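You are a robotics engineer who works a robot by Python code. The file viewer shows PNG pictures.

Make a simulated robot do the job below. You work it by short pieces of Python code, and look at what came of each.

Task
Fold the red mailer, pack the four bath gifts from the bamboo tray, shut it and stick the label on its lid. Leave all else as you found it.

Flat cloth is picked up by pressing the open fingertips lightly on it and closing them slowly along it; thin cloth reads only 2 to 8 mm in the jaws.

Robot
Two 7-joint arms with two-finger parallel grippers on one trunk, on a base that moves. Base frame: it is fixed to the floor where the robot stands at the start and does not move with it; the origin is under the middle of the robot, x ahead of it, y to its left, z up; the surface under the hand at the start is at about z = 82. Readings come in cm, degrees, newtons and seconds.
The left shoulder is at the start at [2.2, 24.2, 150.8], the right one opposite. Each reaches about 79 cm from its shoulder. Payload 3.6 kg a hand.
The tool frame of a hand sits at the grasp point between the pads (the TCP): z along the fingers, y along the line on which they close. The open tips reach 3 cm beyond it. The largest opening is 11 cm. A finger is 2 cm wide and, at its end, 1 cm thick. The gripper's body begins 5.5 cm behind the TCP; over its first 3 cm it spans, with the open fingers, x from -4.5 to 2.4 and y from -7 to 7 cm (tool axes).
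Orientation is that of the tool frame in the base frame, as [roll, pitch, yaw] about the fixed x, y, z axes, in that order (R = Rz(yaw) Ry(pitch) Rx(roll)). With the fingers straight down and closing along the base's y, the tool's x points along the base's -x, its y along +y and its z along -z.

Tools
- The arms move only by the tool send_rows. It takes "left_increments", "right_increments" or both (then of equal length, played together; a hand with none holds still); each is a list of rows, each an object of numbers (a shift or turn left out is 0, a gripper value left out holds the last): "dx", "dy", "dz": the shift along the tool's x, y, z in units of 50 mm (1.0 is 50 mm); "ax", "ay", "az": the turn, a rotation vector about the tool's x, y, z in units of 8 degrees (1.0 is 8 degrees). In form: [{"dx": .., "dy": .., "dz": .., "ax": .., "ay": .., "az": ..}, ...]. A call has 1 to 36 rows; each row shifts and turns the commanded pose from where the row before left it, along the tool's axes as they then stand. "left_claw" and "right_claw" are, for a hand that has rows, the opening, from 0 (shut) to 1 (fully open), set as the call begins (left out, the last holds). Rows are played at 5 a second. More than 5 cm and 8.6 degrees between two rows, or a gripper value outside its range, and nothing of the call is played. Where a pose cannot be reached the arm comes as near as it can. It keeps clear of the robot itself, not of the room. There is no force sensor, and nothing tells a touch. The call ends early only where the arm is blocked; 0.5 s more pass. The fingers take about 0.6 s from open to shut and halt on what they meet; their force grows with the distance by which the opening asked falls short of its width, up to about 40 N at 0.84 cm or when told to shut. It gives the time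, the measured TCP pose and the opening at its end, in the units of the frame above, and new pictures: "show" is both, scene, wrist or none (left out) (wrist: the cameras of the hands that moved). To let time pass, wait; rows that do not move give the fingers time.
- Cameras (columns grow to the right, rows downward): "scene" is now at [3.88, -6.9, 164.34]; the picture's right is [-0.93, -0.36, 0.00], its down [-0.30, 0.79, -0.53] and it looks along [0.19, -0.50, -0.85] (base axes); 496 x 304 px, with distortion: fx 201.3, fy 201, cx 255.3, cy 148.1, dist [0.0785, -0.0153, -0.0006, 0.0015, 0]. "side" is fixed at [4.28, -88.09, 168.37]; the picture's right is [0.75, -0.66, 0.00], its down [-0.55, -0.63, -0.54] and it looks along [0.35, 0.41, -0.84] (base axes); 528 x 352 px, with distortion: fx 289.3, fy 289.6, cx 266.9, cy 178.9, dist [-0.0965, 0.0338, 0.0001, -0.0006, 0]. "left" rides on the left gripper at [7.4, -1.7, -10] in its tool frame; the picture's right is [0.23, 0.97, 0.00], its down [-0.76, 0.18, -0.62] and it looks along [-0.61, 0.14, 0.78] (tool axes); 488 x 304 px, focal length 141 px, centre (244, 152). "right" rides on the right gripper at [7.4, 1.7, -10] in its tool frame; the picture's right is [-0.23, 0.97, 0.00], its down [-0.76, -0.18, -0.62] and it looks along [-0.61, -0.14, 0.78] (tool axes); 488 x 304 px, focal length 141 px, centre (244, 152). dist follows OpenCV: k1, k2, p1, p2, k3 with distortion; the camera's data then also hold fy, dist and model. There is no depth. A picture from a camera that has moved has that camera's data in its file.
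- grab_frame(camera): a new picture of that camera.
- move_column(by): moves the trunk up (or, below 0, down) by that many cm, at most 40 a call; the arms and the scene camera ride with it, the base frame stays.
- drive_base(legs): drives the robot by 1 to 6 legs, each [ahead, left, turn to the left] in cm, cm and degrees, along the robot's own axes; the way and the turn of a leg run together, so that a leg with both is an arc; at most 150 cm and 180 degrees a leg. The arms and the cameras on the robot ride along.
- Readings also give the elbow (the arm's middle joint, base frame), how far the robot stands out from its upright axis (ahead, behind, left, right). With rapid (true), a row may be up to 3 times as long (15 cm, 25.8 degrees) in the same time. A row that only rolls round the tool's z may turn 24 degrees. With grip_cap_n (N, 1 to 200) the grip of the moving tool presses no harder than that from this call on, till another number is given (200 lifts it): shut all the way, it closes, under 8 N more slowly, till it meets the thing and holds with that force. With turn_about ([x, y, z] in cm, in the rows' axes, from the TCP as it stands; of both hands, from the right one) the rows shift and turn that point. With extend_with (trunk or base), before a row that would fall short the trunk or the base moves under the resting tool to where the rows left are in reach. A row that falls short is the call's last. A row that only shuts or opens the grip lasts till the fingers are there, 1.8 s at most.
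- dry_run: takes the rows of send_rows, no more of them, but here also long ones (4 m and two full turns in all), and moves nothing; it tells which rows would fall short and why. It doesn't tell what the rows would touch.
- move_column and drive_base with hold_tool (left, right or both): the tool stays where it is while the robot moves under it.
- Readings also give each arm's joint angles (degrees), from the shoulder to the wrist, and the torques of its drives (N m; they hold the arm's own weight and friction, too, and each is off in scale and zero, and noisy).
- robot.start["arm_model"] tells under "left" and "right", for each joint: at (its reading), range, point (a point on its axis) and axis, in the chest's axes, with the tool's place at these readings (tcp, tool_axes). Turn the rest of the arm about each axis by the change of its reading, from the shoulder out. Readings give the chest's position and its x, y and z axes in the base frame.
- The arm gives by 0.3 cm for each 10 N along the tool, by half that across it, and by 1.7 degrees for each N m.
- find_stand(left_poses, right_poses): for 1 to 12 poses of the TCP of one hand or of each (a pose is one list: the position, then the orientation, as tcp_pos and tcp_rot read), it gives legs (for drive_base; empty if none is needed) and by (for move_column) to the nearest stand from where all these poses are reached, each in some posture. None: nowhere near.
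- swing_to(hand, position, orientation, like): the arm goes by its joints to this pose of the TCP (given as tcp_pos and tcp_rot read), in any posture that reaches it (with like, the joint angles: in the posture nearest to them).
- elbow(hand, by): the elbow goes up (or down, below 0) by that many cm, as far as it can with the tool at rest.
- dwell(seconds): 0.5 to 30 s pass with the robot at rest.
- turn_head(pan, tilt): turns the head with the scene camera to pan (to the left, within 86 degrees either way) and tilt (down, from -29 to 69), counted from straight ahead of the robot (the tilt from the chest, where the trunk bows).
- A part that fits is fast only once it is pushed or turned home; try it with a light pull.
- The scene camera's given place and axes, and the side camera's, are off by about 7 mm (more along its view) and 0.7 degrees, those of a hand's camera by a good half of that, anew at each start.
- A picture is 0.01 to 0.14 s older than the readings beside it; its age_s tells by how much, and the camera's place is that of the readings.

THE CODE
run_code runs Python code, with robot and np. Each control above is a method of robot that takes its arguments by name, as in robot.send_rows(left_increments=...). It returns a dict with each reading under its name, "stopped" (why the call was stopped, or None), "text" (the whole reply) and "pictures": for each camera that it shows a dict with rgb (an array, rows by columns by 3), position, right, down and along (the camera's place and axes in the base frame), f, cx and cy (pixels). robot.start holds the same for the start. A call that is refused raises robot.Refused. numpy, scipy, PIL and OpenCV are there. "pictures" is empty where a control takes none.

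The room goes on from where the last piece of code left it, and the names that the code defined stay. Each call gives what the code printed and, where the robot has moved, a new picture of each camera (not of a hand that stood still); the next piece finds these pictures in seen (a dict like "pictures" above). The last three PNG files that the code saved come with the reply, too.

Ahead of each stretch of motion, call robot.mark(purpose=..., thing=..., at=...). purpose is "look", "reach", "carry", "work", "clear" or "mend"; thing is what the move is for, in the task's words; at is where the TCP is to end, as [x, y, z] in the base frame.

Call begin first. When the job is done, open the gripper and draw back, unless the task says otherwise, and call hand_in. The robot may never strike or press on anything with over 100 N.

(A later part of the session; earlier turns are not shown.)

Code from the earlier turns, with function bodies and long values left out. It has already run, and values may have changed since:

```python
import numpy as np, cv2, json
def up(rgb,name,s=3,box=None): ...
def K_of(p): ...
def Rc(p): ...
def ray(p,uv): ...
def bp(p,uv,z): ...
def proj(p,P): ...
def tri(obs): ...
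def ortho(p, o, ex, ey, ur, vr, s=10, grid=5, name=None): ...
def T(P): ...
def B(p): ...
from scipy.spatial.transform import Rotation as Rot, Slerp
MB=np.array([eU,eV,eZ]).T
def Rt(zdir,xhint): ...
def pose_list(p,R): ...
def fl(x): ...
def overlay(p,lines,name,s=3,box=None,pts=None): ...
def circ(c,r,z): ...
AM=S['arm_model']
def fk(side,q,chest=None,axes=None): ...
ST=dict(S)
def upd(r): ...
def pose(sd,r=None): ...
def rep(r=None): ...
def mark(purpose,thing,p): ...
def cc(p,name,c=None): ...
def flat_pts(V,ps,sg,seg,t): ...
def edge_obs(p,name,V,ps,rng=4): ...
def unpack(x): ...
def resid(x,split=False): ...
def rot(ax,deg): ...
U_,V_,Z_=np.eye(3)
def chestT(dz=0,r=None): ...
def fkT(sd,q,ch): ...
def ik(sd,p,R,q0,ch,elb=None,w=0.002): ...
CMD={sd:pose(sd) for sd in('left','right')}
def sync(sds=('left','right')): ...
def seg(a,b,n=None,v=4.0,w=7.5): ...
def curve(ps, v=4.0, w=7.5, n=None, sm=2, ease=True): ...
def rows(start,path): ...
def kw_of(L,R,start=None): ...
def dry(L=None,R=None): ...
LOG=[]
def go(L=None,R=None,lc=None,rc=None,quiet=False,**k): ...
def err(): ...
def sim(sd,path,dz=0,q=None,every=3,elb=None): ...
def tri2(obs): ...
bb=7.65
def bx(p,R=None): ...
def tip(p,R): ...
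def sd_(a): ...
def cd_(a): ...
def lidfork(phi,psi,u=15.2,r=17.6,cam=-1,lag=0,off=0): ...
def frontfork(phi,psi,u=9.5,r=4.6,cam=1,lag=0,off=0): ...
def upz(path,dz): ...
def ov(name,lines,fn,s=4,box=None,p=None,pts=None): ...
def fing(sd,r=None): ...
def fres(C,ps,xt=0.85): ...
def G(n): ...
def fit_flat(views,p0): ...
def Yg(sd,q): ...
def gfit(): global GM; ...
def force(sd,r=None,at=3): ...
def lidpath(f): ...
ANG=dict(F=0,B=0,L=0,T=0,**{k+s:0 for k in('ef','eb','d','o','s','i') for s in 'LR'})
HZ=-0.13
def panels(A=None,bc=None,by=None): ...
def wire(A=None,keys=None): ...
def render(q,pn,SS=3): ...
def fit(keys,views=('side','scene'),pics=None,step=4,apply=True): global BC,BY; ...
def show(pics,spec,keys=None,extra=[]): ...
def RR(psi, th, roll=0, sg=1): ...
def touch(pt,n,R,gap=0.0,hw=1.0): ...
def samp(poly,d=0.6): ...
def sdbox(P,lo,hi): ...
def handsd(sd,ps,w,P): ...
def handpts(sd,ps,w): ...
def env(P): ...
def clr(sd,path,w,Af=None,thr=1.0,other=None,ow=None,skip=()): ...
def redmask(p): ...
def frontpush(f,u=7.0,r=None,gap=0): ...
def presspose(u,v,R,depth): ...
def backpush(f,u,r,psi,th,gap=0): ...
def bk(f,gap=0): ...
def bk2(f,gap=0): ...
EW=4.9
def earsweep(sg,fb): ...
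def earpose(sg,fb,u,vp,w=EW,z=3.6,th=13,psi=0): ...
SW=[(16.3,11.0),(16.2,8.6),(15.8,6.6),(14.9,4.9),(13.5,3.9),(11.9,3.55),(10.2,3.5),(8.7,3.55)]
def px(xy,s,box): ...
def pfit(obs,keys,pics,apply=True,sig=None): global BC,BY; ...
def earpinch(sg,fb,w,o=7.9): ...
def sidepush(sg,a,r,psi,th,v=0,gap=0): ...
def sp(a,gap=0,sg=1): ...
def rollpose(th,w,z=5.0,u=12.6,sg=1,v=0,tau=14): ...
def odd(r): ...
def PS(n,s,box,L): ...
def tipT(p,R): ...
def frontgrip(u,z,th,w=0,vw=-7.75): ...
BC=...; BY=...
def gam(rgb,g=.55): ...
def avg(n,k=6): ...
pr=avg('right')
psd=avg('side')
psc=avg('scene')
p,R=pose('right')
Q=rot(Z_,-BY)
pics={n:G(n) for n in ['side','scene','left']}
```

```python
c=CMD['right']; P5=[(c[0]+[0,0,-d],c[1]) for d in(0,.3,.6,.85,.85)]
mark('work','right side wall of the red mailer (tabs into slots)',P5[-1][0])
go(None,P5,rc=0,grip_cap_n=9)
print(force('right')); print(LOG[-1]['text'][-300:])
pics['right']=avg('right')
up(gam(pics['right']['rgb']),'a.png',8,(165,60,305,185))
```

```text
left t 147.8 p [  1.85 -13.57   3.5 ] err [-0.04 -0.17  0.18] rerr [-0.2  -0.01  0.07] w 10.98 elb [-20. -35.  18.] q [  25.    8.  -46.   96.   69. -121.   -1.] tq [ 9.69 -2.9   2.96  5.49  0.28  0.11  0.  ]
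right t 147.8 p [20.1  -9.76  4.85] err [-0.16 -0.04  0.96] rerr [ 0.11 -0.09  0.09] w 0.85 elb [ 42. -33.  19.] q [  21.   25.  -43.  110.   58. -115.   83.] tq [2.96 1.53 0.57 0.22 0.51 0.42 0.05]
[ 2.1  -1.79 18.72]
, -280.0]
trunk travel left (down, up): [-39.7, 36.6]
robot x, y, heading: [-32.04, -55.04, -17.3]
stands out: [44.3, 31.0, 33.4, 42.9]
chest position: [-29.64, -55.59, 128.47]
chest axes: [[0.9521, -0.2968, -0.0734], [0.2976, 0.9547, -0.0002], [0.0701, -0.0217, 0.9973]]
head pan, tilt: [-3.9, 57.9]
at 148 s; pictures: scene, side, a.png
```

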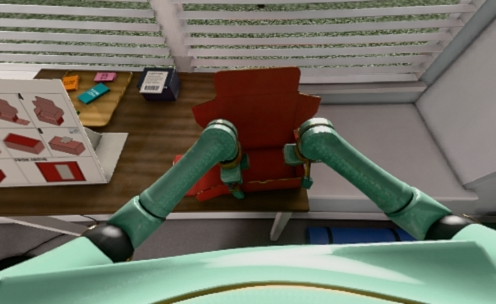

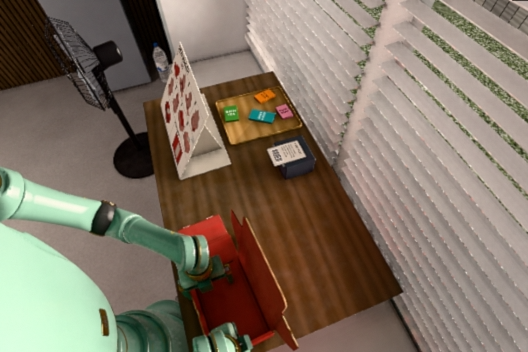

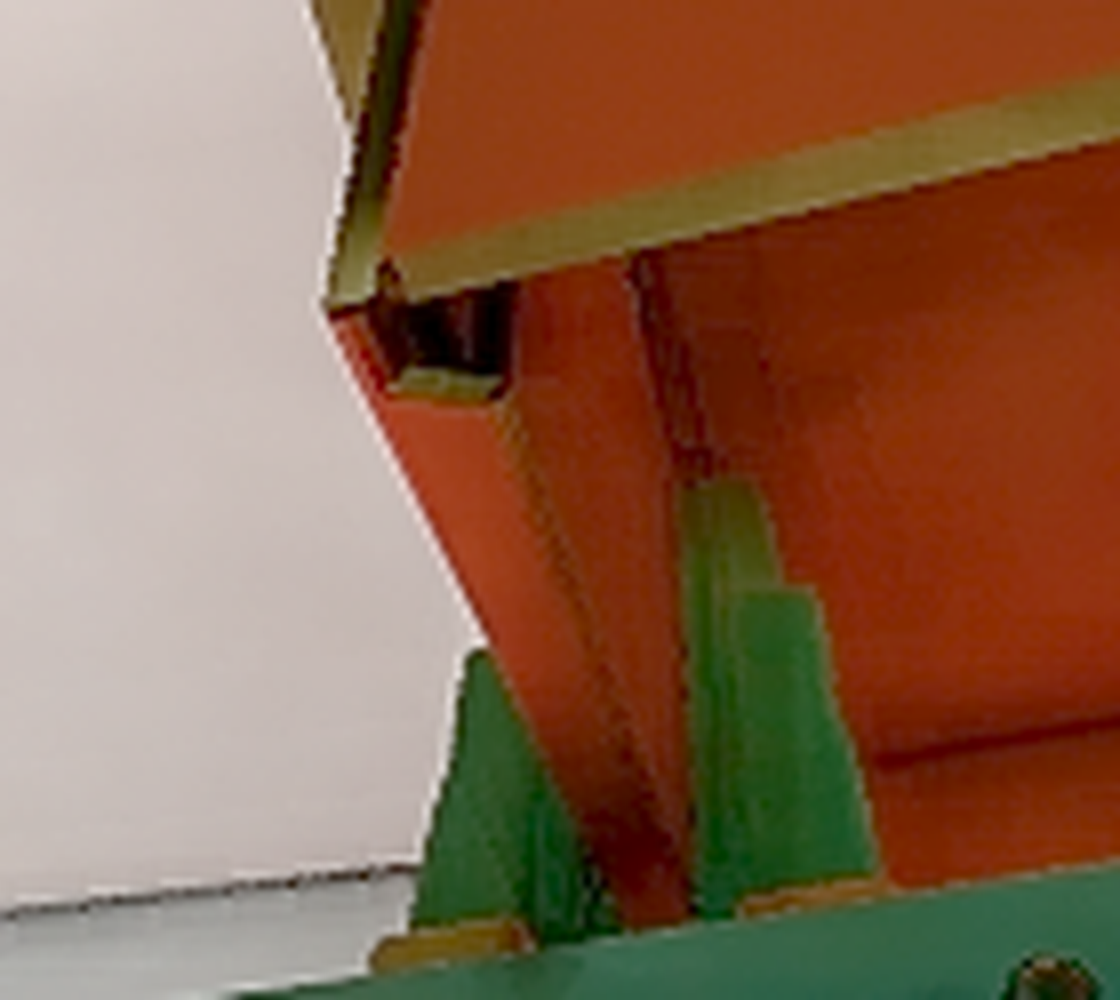

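```python
p,R=pose('right'); Q=rot(Z_,-BY); t0=Q@(CMD['right'][0]+3*CMD['right'][1][:,2]-BC); print(t0)
P6=[rollpose(90,0,z=z,u=t0[0],v=t0[1]+dv,tau=ta) for ta,z,dv in((14,.75,0),(17,.65,.18),(20,.45,.36),(23,.2,.55),(23,0,.55),(23,0,.55))]
print([np.round(a[0],2) for a in P6],CMD['right'][0])
mark('work','top of the right side wall of the red mailer (tabs into slots)',P6[-1][0])
go(None,P6,rc=0,grip_cap_n=4)
print(force('right'))
p,R=pose('right'); print('tip',Q@(p+3*R[:,2]-BC),'palm edge',Q@(p-5.5*R[:,2]+2.4*R[:,0]-BC))
pics['right']=avg('right')
up(gam(pics['right']['rgb']),'a.png',8,(165,60,305,185))
```

```text
[11.78 -0.52  0.75]
[array([20.26, -9.73,  3.89]), array([20.26, -9.7 ,  3.75]), array([20.26, -9.67,  3.5 ]), array([20.26, -9.62,  3.19]), array([20.26, -9.62,  2.99]), array([20.26, -9.62,  2.99])] [20.26 -9.73  3.89]
left t 149.1 p [  1.81 -13.58   3.51] err [-0.08 -0.18  0.19] rerr [-0.2  -0.01  0.07] w 10.97 elb [-20. -35.  18.] q [  25.    8.  -46.   96.   69. -121.   -1.] tq [ 9.28 -3.16  2.79  5.65  0.25  0.11  0.03]
right t 149.1 p [20.12 -9.7   4.18] err [-0.13 -0.08  1.19] rerr [ 0.51 -0.04  0.06] w 0.9 elb [ 43. -35.  19.] q [  17.   28.  -45.  113.   44. -102.   80.] tq [ 0.18  2.81 -0.98 -2.27  1.1   0.59 -0.04]
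[ 3.29 -4.52 26.92]
tip [11.65 -0.02  1.2 ] palm edge [11.64 -5.61  8.04]
at 149 s; pictures: scene, right, side, a.png
```

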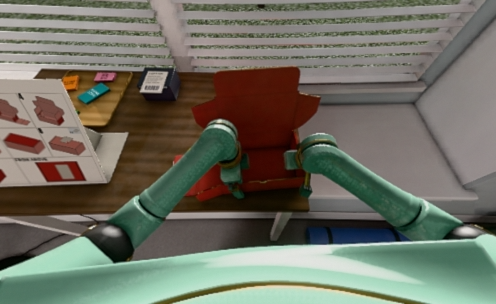

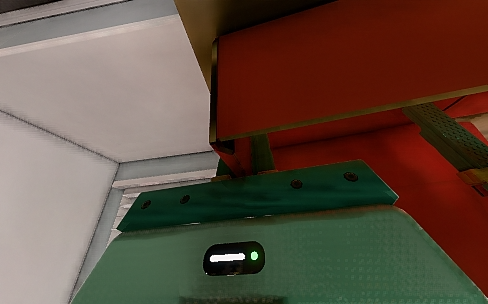

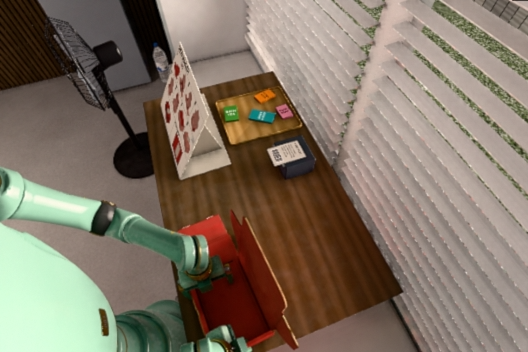

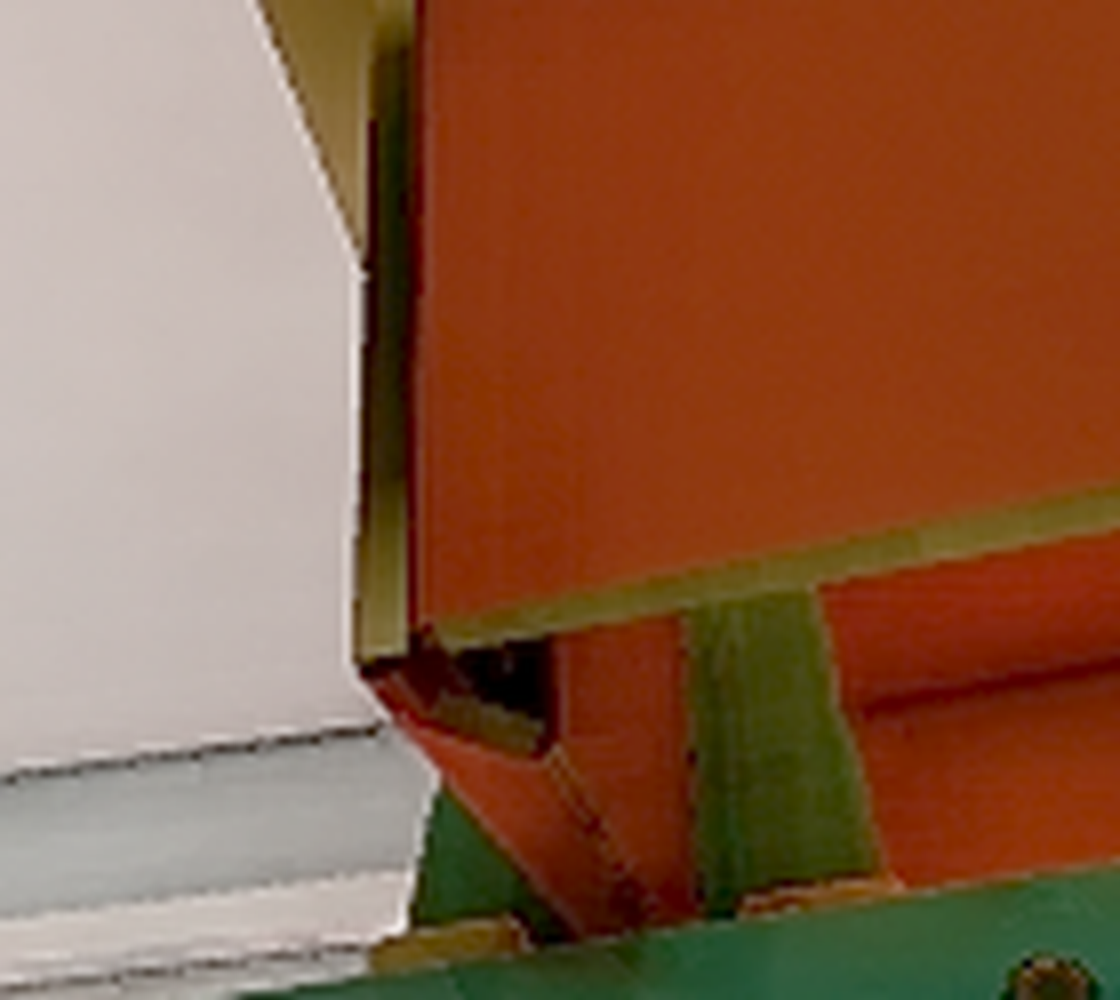

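```python
pics={n:avg(n) for n in ['side','scene','left','right']}
fit(['u','v','yaw','B','L','T'],('side','scene'),pics)
Q=rot(Z_,BY); q=cc(pics['right'],'right'); cam=Q.T@(T(q['position'])-BC); print('cam',cam)
def onv(q,uv,v):
    r=Q.T@(MB.T@ray(q,np.array(uv,float))[0]); o=Q.T@(T(q['position'])-BC); return o+r*(v-o[1])/r[1]
bxx=(165,60,305,185)
for nm,xy in(('outer top out',(358,662)),('outer top in',(408,655)),('outer bottom out',(372,60)),('outer bottom in',(415,50)),('F top right outer',(432,632)),('F top right inner',(445,655)),('strip end top-out',(410,722)),('strip end top-in',(540,757)),('strip end low-in',(550,728)),('strip end low-out',(440,697)),('inner wall inner face',(560,640))):
    print(nm,[np.round(onv(q,px(xy,8,bxx),v),2) for v in(-7.65,-7.0)])
ANG.update(oR=90,sR=65,iR=115)
up(gam(pics['right']['rgb']),'a.png',14,(200,120,275,185))
show(pics,[('right',4,(150,0,420,190)),('side',6,(180,200,320,352))])
up(gam(pics['right']['rgb']),'c.png',14,(200,120,275,185))
```

```text
fit {'u': (8.41, 0.1), 'v': (-9.51, 0.1), 'yaw': (5.62, 0.1), 'B': (83.55, 0.1), 'L': (2.56, 0.1), 'T': (-0.64, 0.2)}
cam [ 10.1  -12.11  10.43]
outer top out [array([12.25, -7.65,  7.28]), array([12.57, -7.  ,  6.82])]
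outer top in [array([11.98, -7.65,  7.29]), array([12.26, -7.  ,  6.84])]
outer bottom out [array([12.33, -7.65,  2.1 ]), array([12.66, -7.  ,  0.89])]
outer bottom in [array([12.  , -7.65,  2.13]), array([12.28, -7.  ,  0.92])]
F top right outer [array([11.86, -7.65,  7.18]), array([12.11, -7.  ,  6.71])]
F top right inner [array([11.79, -7.65,  7.34]), array([12.04, -7.  ,  6.88])]
strip end top-out [array([11.97, -7.65,  7.68]), array([12.24, -7.  ,  7.28])]
strip end top-in [array([11.33, -7.65,  8.  ]), array([11.51, -7.  ,  7.64])]
strip end low-in [array([11.27, -7.65,  7.85]), array([11.44, -7.  ,  7.48])]
strip end low-out [array([11.82, -7.65,  7.57]), array([12.07, -7.  ,  7.16])]
inner wall inner face [array([11.2 , -7.65,  7.38]), array([11.36, -7.  ,  6.93])]
at 149 s; pictures: a.png, b.png, c.png
```

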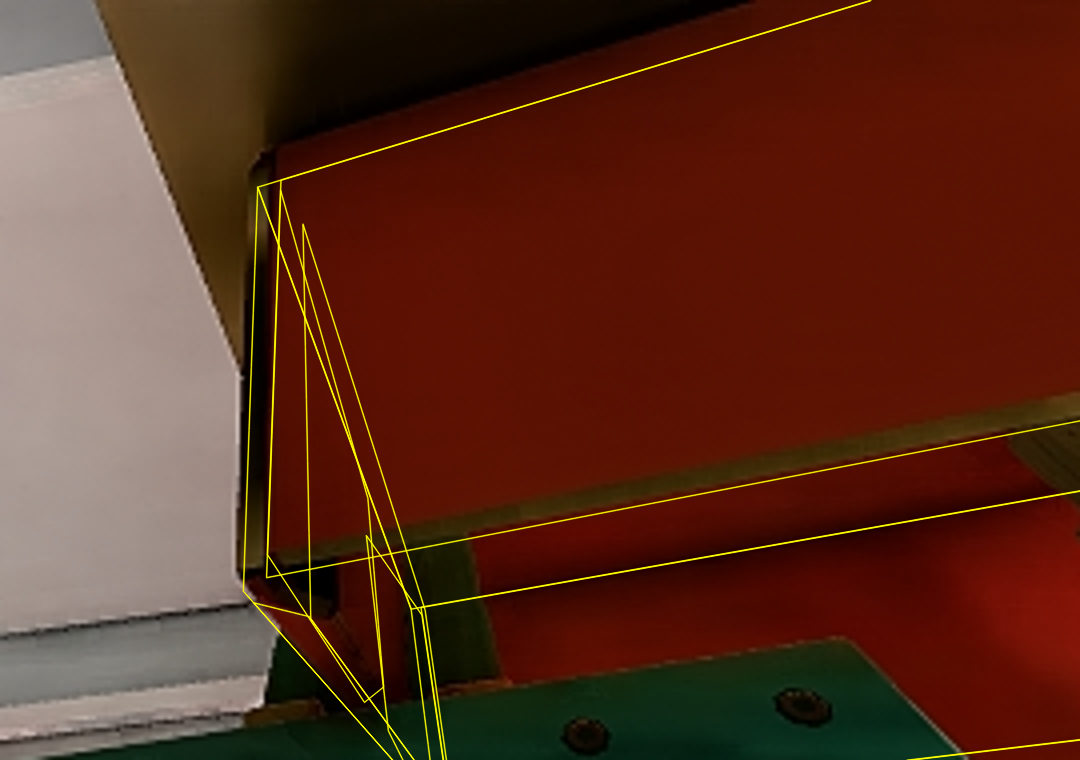

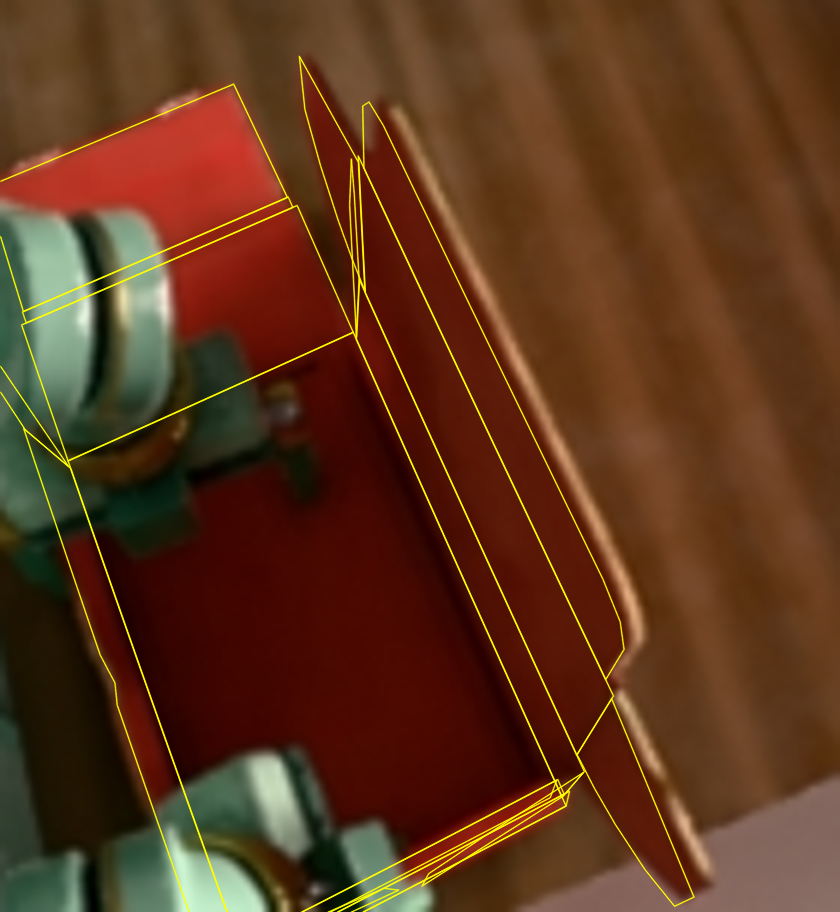

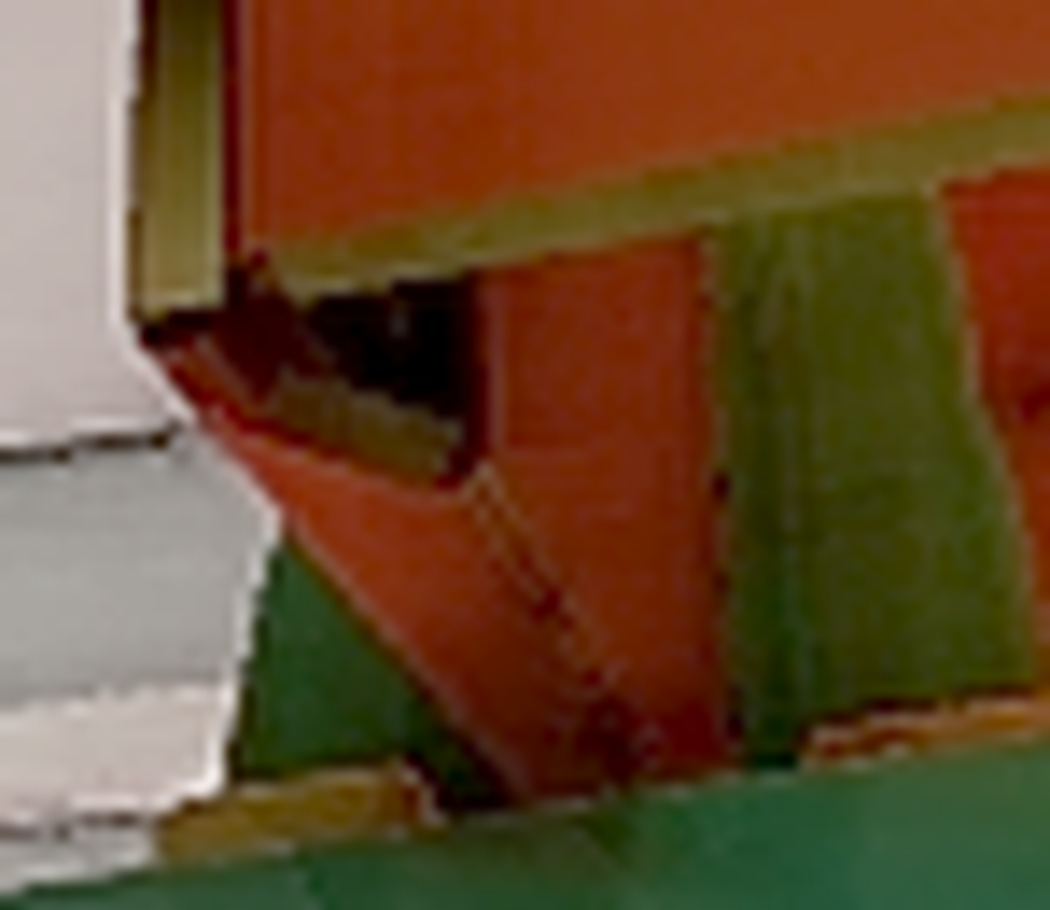

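```python
print(SW,EW,HZ,bb)
print(AM['left']['range'],AM['right']['range'])
show(pics,[('left',3,(80,0,440,200)),('scene',6,(160,50,360,210))])
```

```text
[(16.3, 11.0), (16.2, 8.6), (15.8, 6.6), (14.9, 4.9), (13.5, 3.9), (11.9, 3.55), (10.2, 3.5), (8.7, 3.55)] 4.9 -0.13 7.65
[[-66.0, 170.0], [-23.0, 147.0], [-147.0, 147.0], [2.0, 144.0], [-164.0, 164.0], [-164.0, 164.0], [-172.0, 172.0]] [[-66.0, 170.0], [-23.0, 147.0], [-147.0, 147.0], [2.0, 144.0], [-164.0, 164.0], [-164.0, 164.0], [-172.0, 172.0]]
at 149 s; pictures: a.png, b.png
```

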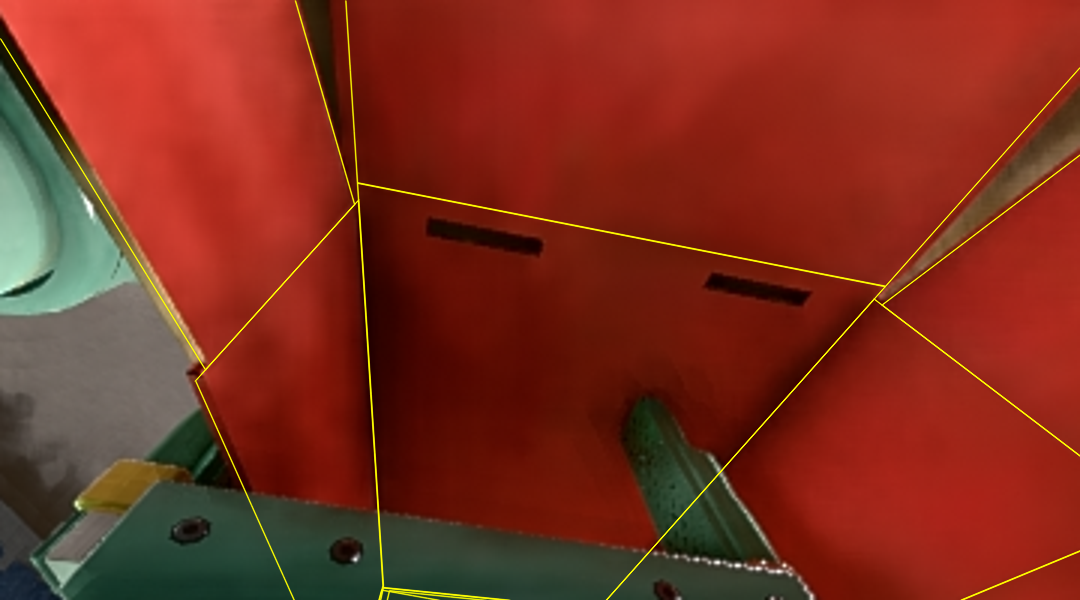

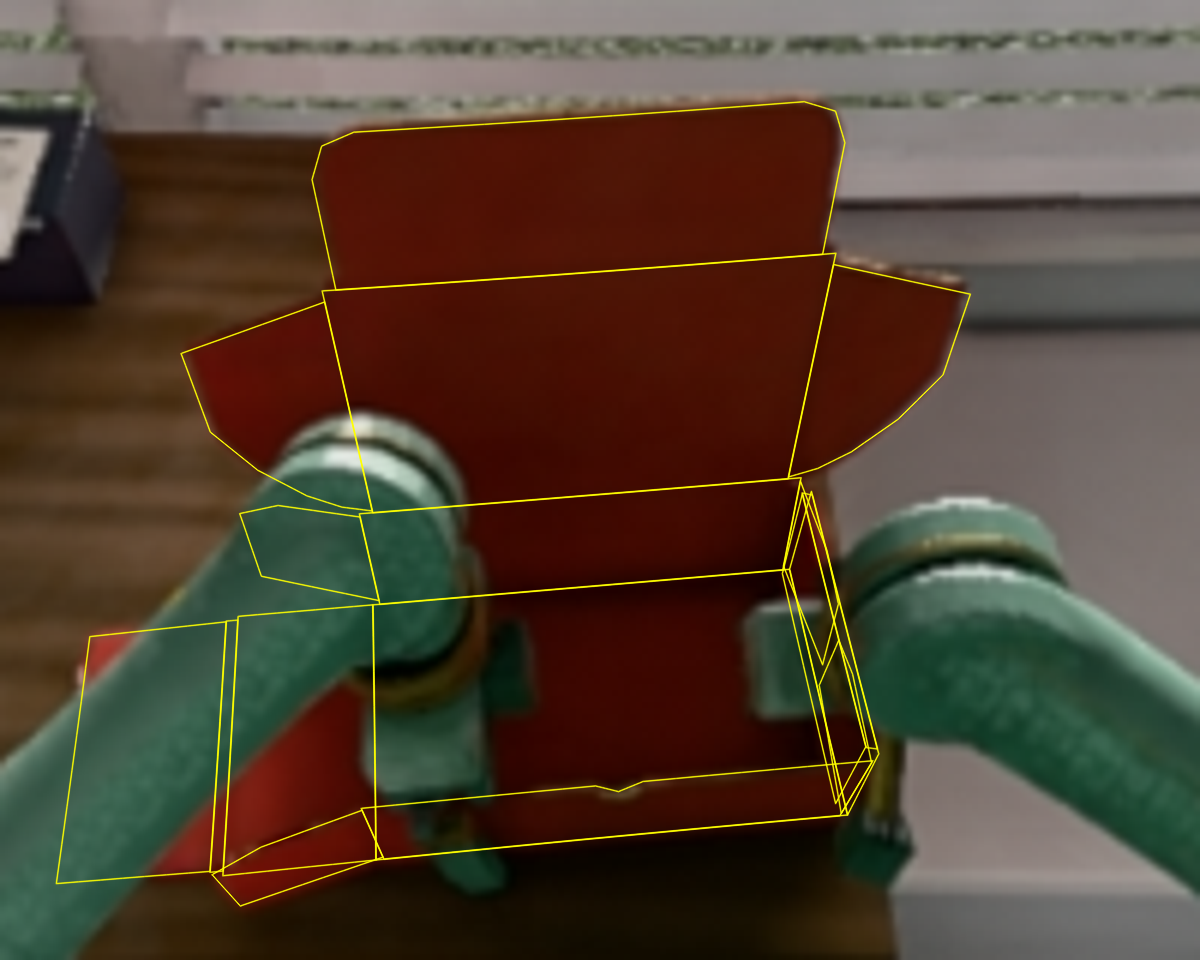

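```python
obs=PS('left',3,(80,0,440,200),[('pt',(-11.5,-4.02),(485,237)),('pt',(-11.5,4.02),(758,290)),('F',1,(194,368)),('efL',1,(203,362))])+\
PS('right',4,(150,0,420,190),[('oR',1,(252,568)),('oR',0,(262,160)),('F',5,(272,562))])+\
PS('scene',6,(160,50,360,210),[('dR',5,(962,285)),('dL',5,(185,350)),('efL',3,(245,912))])
pfit(obs,['u','v','yaw','F','B','efL'],pics,apply=True)
for fb in(-1,1):
    for psi in(0,):
        print('fb',fb); P=earsweep(-1,fb)+[earpinch(-1,fb,1.3)]
        q=sim('left',P,q=np.array([10,25,-5,70,-140,-100,-90.]),every=4)
        clr('left',P,EW,thr=1.5,skip=('efL','ebL'))
```

```text
pfit {'u': 8.34, 'v': -9.71, 'yaw': 4.99, 'F': 87.98, 'B': 81.2, 'efL': -31.78} res [ 1.4 -1.2 -0.3 -0.8 -0.2  1.   0.1 -0.6 -1.7  0.6 -0.7  0.1  0.8 -0.2  0.9  0.6 -0.4 -1.5 -3.5  0.7]
fb -1
0 [ -9.6 -24.8   4.5] q [  -3.   17.    8.   86. -164. -164. -172.] e 12.32 elb [-27. -49.  16.] wr [-34. -22.  10.]
4 [ -7.5 -17.5   4.5] q [  13.   18.   -4.   71. -164. -164. -172.] e 12.22 elb [-27. -41.  17.] wr [-31. -13.   9.]
8 [ -2.6 -17.9   4.5] q [  15.   15.   -9.   69. -164. -164. -172.] e 12.77 elb [-25. -39.  17.] wr [-27. -12.   8.]
0 [ -9.6 -24.8   4.5] table 1.4
1 [ -9.7 -22.4   4.5] table 1.4
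2 [ -9.5 -20.4   4.5] body/iL 1.1, table 1.4
3 [ -8.8 -18.6   4.5] body/iL 1.1, table 1.4
4 [ -7.5 -17.5   4.5] body/iL 1.1, table 1.4
5 [ -5.9 -17.    4.5] fing/F 0.5, body/sL 1.3, body/iL 1.1, table 1.4
6 [ -4.2 -16.8   4.5] fing/F 0.4, body/oL 1.1, body/sL 1.2, body/iL 1.3, table 1.4
7 [ -2.7 -16.7   4.5] fing/F 0.5, body/oL 1.1, table 1.4
8 [ -2.6 -17.9   4.5] body/oL 1.1, table 1.4
fb 1
0 [-12.    2.    4.5] q [  48.   20.  -27.   31. -164. -164. -172.] e 15.60 elb [-28. -26.  27.] wr [-34.   0.  15.]
4 [-8.6 -4.8  4.5] q [  38.   19.  -22.   43. -164. -164. -172.] e 13.39 elb [-28. -29.  23.] wr [-31.  -3.  13.]
8 [-3.9 -3.5  4.5] q [  44.   15.  -28.   37. -164. -164. -172.] e 14.05 elb [-25. -27.  25.] wr [-27.  -0.  13.]
0 [-12.    2.    4.5] table 1.4, card 0.9
1 [-11.7  -0.4   4.5] table 1.4, card 1.3
2 [-11.1  -2.3   4.5] body/iL 1.1, table 1.4
3 [-10.1  -3.9   4.5] body/iL 1.1, table 1.4
4 [-8.6 -4.8  4.5] fing/B 1.4, body/iL 1.1, table 1.4
5 [-6.9 -5.   4.5] fing/B -0.1, body/sL 1.3, body/iL 1.1, table 1.4
6 [-5.3 -4.9  4.5] fing/B -0.2, body/oL 1.1, body/sL 1.2, body/iL 1.3, table 1.4
7 [-3.8 -4.7  4.5] fing/B -0.2, cam/dL 1.0, body/oL 1.1, table 1.4
8 [-3.9 -3.5  4.5] fing/B 1.0, cam/dL 0.6, body/oL 1.1, table 1.4
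at 149 s; pictures: none, as the robot has not moved
```

```python
def sols(sd,ps,ch=None,n=24,seed=0):
    rs=np.random.RandomState(seed); ch=ch or chestT(); out=[]
    for i in range(n):
        q0=np.array([rs.uniform(-20,60),rs.uniform(0,60),rs.uniform(-50,30),rs.uniform(30,120),rs.uniform(-160,160),rs.uniform(-140,140),rs.uniform(-170,170)])
        q,e,pts=ik(sd,np.array(ps[0],float),ps[1],q0,ch)
        a,b,_=fkT(sd,q,ch)
        if e<.1 and Rot.from_matrix(b@ps[1].T).magnitude()<.02: out.append((q,pts))
    return out
for fb in(-1,1):
    P=earsweep(-1,fb)
    for k in(0,7):
        print(fb,k)
        for q,pts in sols('left',P[k],n=12): print('  ',np.round(q),np.round(pts[3]))
print(T(ST['chest position']),fkT('left',ST['left_joint angles'],chestT())[2])
```

```text
-1 0
   [  -1.   47.  -38.   96.  -68.   63. -130.] [-39. -49.  24.]
   [  65.   51. -135.   96.   18.   52.  172.] [-41. -31.  34.]
   [ -12.    9.    9.   96.  126. -115.  118.] [-22. -54.  16.]
   [  18.   56.  -67.   96.  -40.   51. -143.] [-42. -43.  28.]
   [  15.   56.  -63.   96.  -44.   52. -141.] [-42. -44.  27.]
   [  45.   58. -104.   96. -164.  -47.   39.] [-43. -37.  31.]
   [ -13.   18.   -0.   96. -116.  102. -132.] [-26. -54.  17.]
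   [  48.   57. -109.   96. -160.  -47.   36.] [-42. -36.  32.]
-1 7
   [  16.   36.  -48.   86.  -72.   59. -121.] [-34. -41.  21.]
   [  72.   33. -140.   86.   34.   54.  172.] [-34. -24.  34.]
   [   1.   -1.    5.   86.  113. -113.  120.] [-17. -46.  15.]
   [  33.   43.  -76.   86.  -39.   46. -134.] [-37. -36.  25.]
   [  31.   43.  -73.   86.  -42.   47. -132.] [-37. -37.  25.]
   [  51.   43. -104.   86. -164.  -43.   46.] [-37. -31.  29.]
   [   1.   10.   -7.   86. -122.   97. -125.] [-22. -46.  15.]
   [  74.   31. -143.   86. -114.  -56.   19.] [-33. -23.  35.]
1 0
1 7
   [  36.   24.  -51.   55.  -71.   75. -131.] [-29. -31.  22.]
   [ 27.  12. -20.  55. 127. -92. 104.] [-24. -33.  19.]
   [ 46. -23.  77.  55. 125. 145. 172.] [ -9. -26.  25.]
   [  28.   -8.   22.   55.  100. -122.  114.] [-15. -32.  19.]
   [  45.   28.  -74.   55.  -45.   67. -137.] [-30. -29.  25.]
   [  47.   28.  -78.   55.  -41.   66. -139.] [-31. -28.  25.]
   [  56.   28.  -99.   55. -164.  -64.   66.] [-31. -26.  28.]
   [  26.    8.  -10.   55. -120.   99. -133.] [-22. -34.  19.]
   [  72.   20. -140.   55. -117.  -72.   49.] [-28. -21.  33.]
[  7.23 -47.99  46.47] [[-10.26 -47.12  46.34]
 [-17.06 -47.56  46.34]
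 [-18.62 -44.38  37.67]
 [-20.37 -34.81  17.9 ]
 [-14.43 -27.19  17.53]
 [ -1.22 -13.56  22.36]
 [ -0.35 -13.56  16.93]]
at 149 s; pictures: none, as the robot has not moved
```

```python
ANG['efL']=-24
l0=CMD['left']
SWf=[(16.3,12.2),(16.2,9.0)]+SW[2:]
Pf=[earpose(-1,-1,u,v) for u,v in SWf]
R1=Pf[0][1]
def slerp(Ra,Rb,t): return Ra@Rot.from_rotvec(Rot.from_matrix(Ra.T@Rb).as_rotvec()*t).as_matrix()
Rm=rot(Z_,BY)@RR(0,55,20,-1)
print(np.degrees(Rot.from_matrix(l0[1].T@Rm).magnitude()),np.degrees(Rot.from_matrix(Rm.T@R1).magnitude()),np.degrees(Rot.from_matrix(l0[1].T@R1).magnitude()))
ways=[l0,(l0[0]+[0,0,5],l0[1]),(l0[0]+[-.5,-1.5,10.5],slerp(l0[1],Rm,.12)),(np.array([-4,-24,15.]),slerp(l0[1],Rm,.6)),(np.array([-9,-29,12.]),Rm),(Pf[0][0]+[-.5,-2.5,2.5],slerp(Rm,R1,.8)),Pf[0]]
PA=curve(ways,v=4,w=8.0); print(len(PA))
q=sim('left',PA,every=3); clr('left',PA,5,thr=1.2)
q=sim('left',Pf,q=q,every=3)
dry(PA)
Pb=earsweep(-1,1)
print(robot.dry_run(**kw_of([PA[5],PA[10],PA[15],PA[20],PA[-1],Pf[-1],earpose(-1,-1,16,3.5),earpose(-1,1,21,9),Pb[0],Pb[-1]],None))['text'])
```

```text
114.52637259798179 80.23149900699065 178.12632823069413
27
0 [  1.9 -13.4   5.3] q [  26.    8.  -45.   98.   72. -125.    3.] e 0.00 elb [-20. -34.  18.] wr [ -1. -13.  24.]
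3 [  0.8 -15.7  13.2] q [  34.   16.  -48.  112.   99. -138.   42.] e 0.00 elb [-25. -31.  21.] wr [ -3. -15.  32.]
6 [ -1.3 -19.5  14.4] q [  30.   24.  -46.  122.  103. -132.   63.] e 0.00 elb [-29. -34.  21.] wr [ -7. -18.  32.]
9 [ -3.7 -23.1  14.5] q [  21.   31.  -40.  131.  101. -124.   78.] e 0.00 elb [-32. -38.  20.] wr [-12. -21.  32.]
12 [ -6.1 -26.1  13.7] q [   6.   36.  -30.  137.   95. -113.   87.] e 0.00 elb [-34. -45.  20.] wr [-16. -25.  30.]
15 [ -8.2 -28.1  12.1] q [  -8.   38.  -18.  137.   92. -103.   93.] e 0.00 elb [-35. -51.  21.] wr [-20. -28.  27.]
18 [ -9.3 -28.8  10.3] q [-15.  37. -11. 130. 100. -95.  96.] e 0.00 elb [-35. -55.  22.] wr [-23. -28.  23.]
21 [ -9.7 -28.6   8.4] q [-17.  35.  -9. 119. 113. -90.  98.] e 0.00 elb [-34. -55.  21.] wr [-26. -28.  18.]
24 [ -9.8 -27.6   6.2] q [-17.  31.  -9. 106. 125. -88. 101.] e 0.00 elb [-32. -56.  20.] wr [-28. -28.  12.]
26 [ -9.5 -26.    4.5] q [-14.  28. -10.  98. 130. -87. 103.] e 0.00 elb [-31. -54.  19.] wr [-28. -28.   9.]
0 [  1.9 -13.4   5.3] fing/F 0.6
1 [  1.8 -13.7   9.1] fing/F 0.8
2 [  1.4 -14.6  12.1] fing/F 1.2
25 [ -9.7 -26.6   5.1] fing/efL 0.7
26 [ -9.5 -26.    4.5] fing/efL 0.2
0 [ -9.5 -26.    4.5] q [-14.  28. -10.  98. 130. -87. 103.] e 0.00 elb [-31. -54.  19.] wr [-28. -28.   9.]
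3 [ -8.8 -18.6   4.5] q [  0.  25. -14.  87. 130. -89. 106.] e 0.00 elb [-30. -48.  18.] wr [-27. -20.   9.]
6 [ -4.2 -16.8   4.5] q [  3.  20. -17.  86. 124. -85. 108.] e 0.00 elb [-27. -46.  17.] wr [-23. -18.   9.]
7 [ -2.7 -16.7   4.5] q [  4.  19. -18.  86. 122. -84. 108.] e 0.00 elb [-26. -46.  16.] wr [-21. -18.   9.]
dry: every row is in reach
left hand would fall short: row 8, 9 (row 8: the arm is stretched; short by 1.6 cm and 0.0 degrees; another posture of the arm reaches the last pose; with extend_with the robot looks for a place from which the rows are in reach)
at 149 s; pictures: scene, side
```

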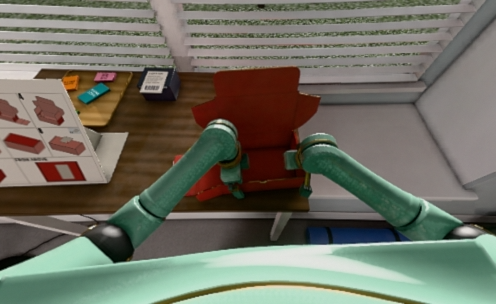

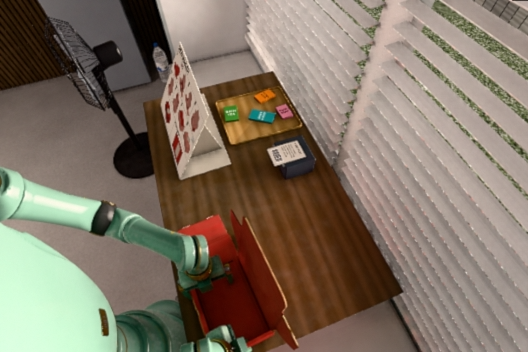

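```python
SWf=[(16.3,13.0),(16.3,10.6),(16.2,8.6)]+SW[2:]
Pf=[earpose(-1,-1,u,v) for u,v in SWf]
ways=[l0,(l0[0]+[0,-.3,5],l0[1]),(l0[0]+[-.5,-1.5,10.5],slerp(l0[1],Rm,.12)),(np.array([-4,-24,15.]),slerp(l0[1],Rm,.6)),(np.array([-9,-29,12.]),Rm),(Pf[0][0]+[-.3,-2,2.5],slerp(Rm,R1,.8)),Pf[0]]
PA=curve(ways,v=4,w=8.3); print(len(PA)); clr('left',PA,5,thr=1.0)
mark('reach','front left ear of the red mailer',PA[-1][0])
ok=go(PA[:3],None,quiet=True)
if ok: go(PA[3:],None,lc=EW/11)
print(force('left'),force('right'))
pics={n:avg(n,3) for n in ['side','scene','left','right']}
ANG['F']=83
show(pics,[('scene',6,(160,50,360,210)),('left',3,(80,0,440,200)),('side',5,(160,190,330,352))])
```

```text
26
0 [  1.9 -13.5   5.3] fing/F 0.5
1 [  1.8 -13.9   9.1] fing/F 0.5
25 [ -9.5 -26.8   4.5] fing/efL 0.7
left t 155.8 p [ -9.62 -26.73   4.67] err [-0.15  0.04  0.17] rerr [-0.01 -0.1  -0.09] w 4.86 elb [-31. -55.  20.] q [-16.  29.  -9.  99. 130. -87. 102.] tq [ 1.97  4.02  3.06  5.59  0.91  0.24 -0.05]
right t 155.8 p [20.12 -9.68  4.13] err [-0.14 -0.06  1.14] rerr [ 0.71 -0.12  0.02] w 0.88 elb [ 43. -35.  19.] q [  17.   28.  -45.  113.   43. -102.   80.] tq [ 0.92  2.02 -1.16 -1.41  1.06  0.67 -0.04]
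[ 0.11  0.89 -2.11] [ 3.92 -3.88 24.66]
at 156 s; pictures: scene, left, side, a.png, b.png, c.png
```

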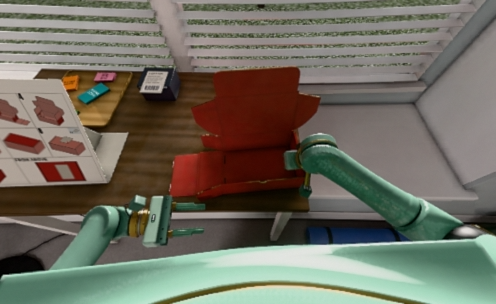

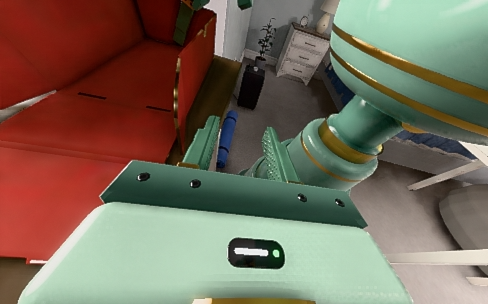

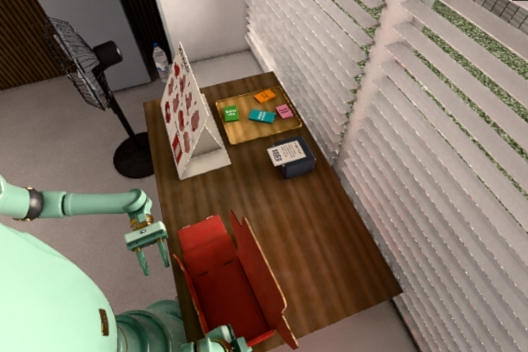

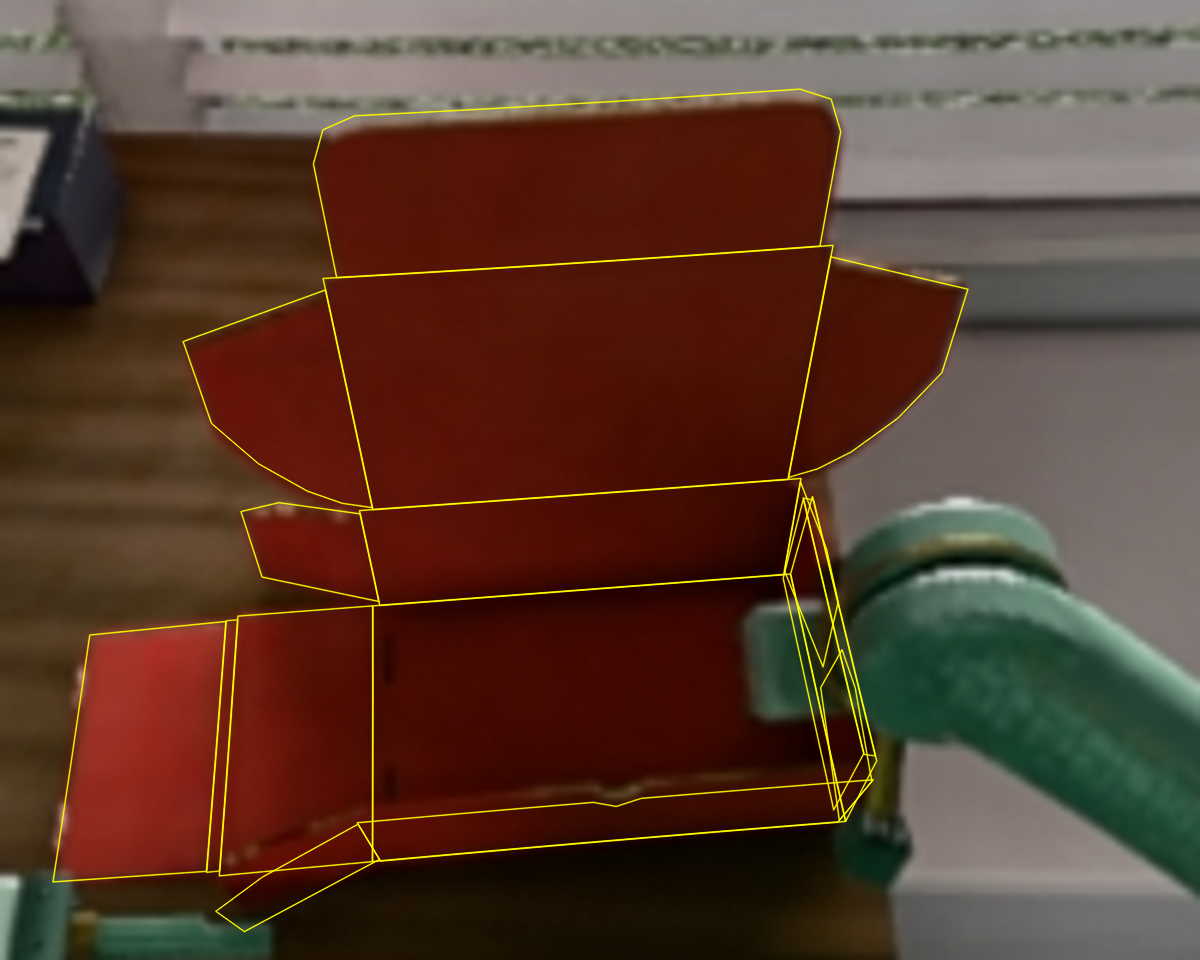

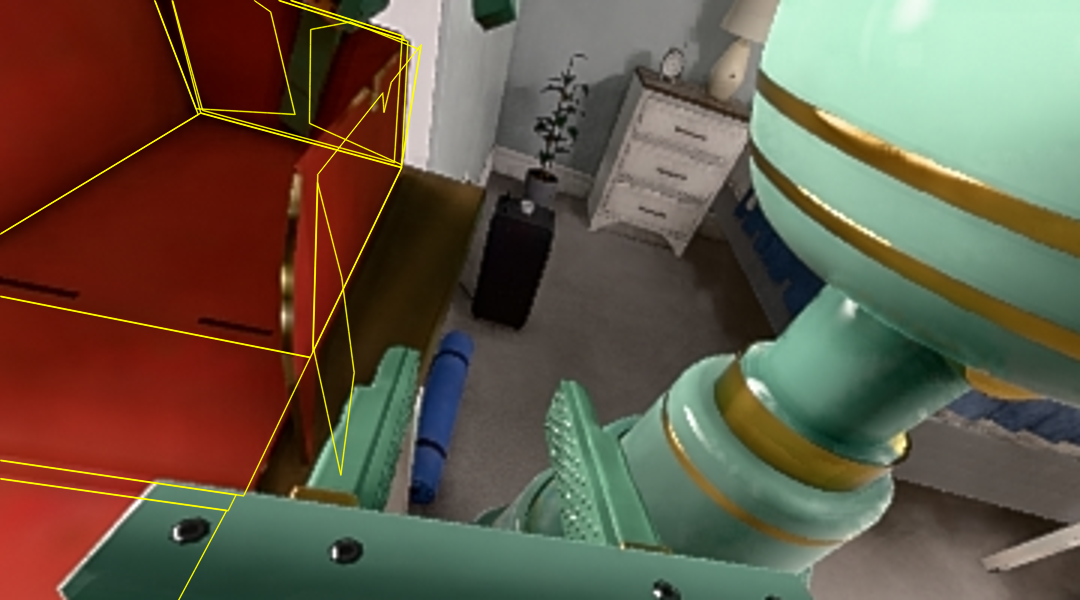

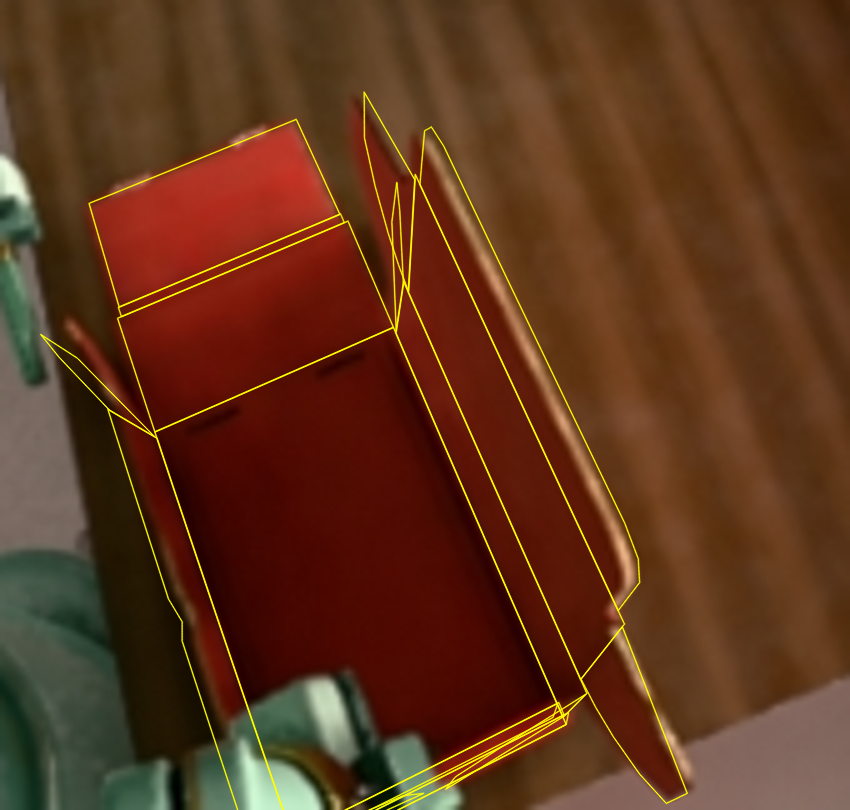

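```python
ANG.update(F=88,efL=-14,B=83)
fit(['F','B','efL','ebL','L'],('side','scene'),pics)
pl=avg('left',8); up(gam(pl['rgb']),'a.png',10,(120,0,230,70))
show(pics,[('left',3,(80,0,440,200)),('side',5,(160,190,330,352))])
up(gam(pl['rgb']),'c.png',10,(120,0,230,70))
```

```text
fit {'F': (88.56, 0.3), 'B': (83.17, 0.1), 'efL': (-14.47, 0.5), 'ebL': (-16.16, 0.9), 'L': (2.75, 0.1)}
at 156 s; pictures: a.png, b.png, c.png
```

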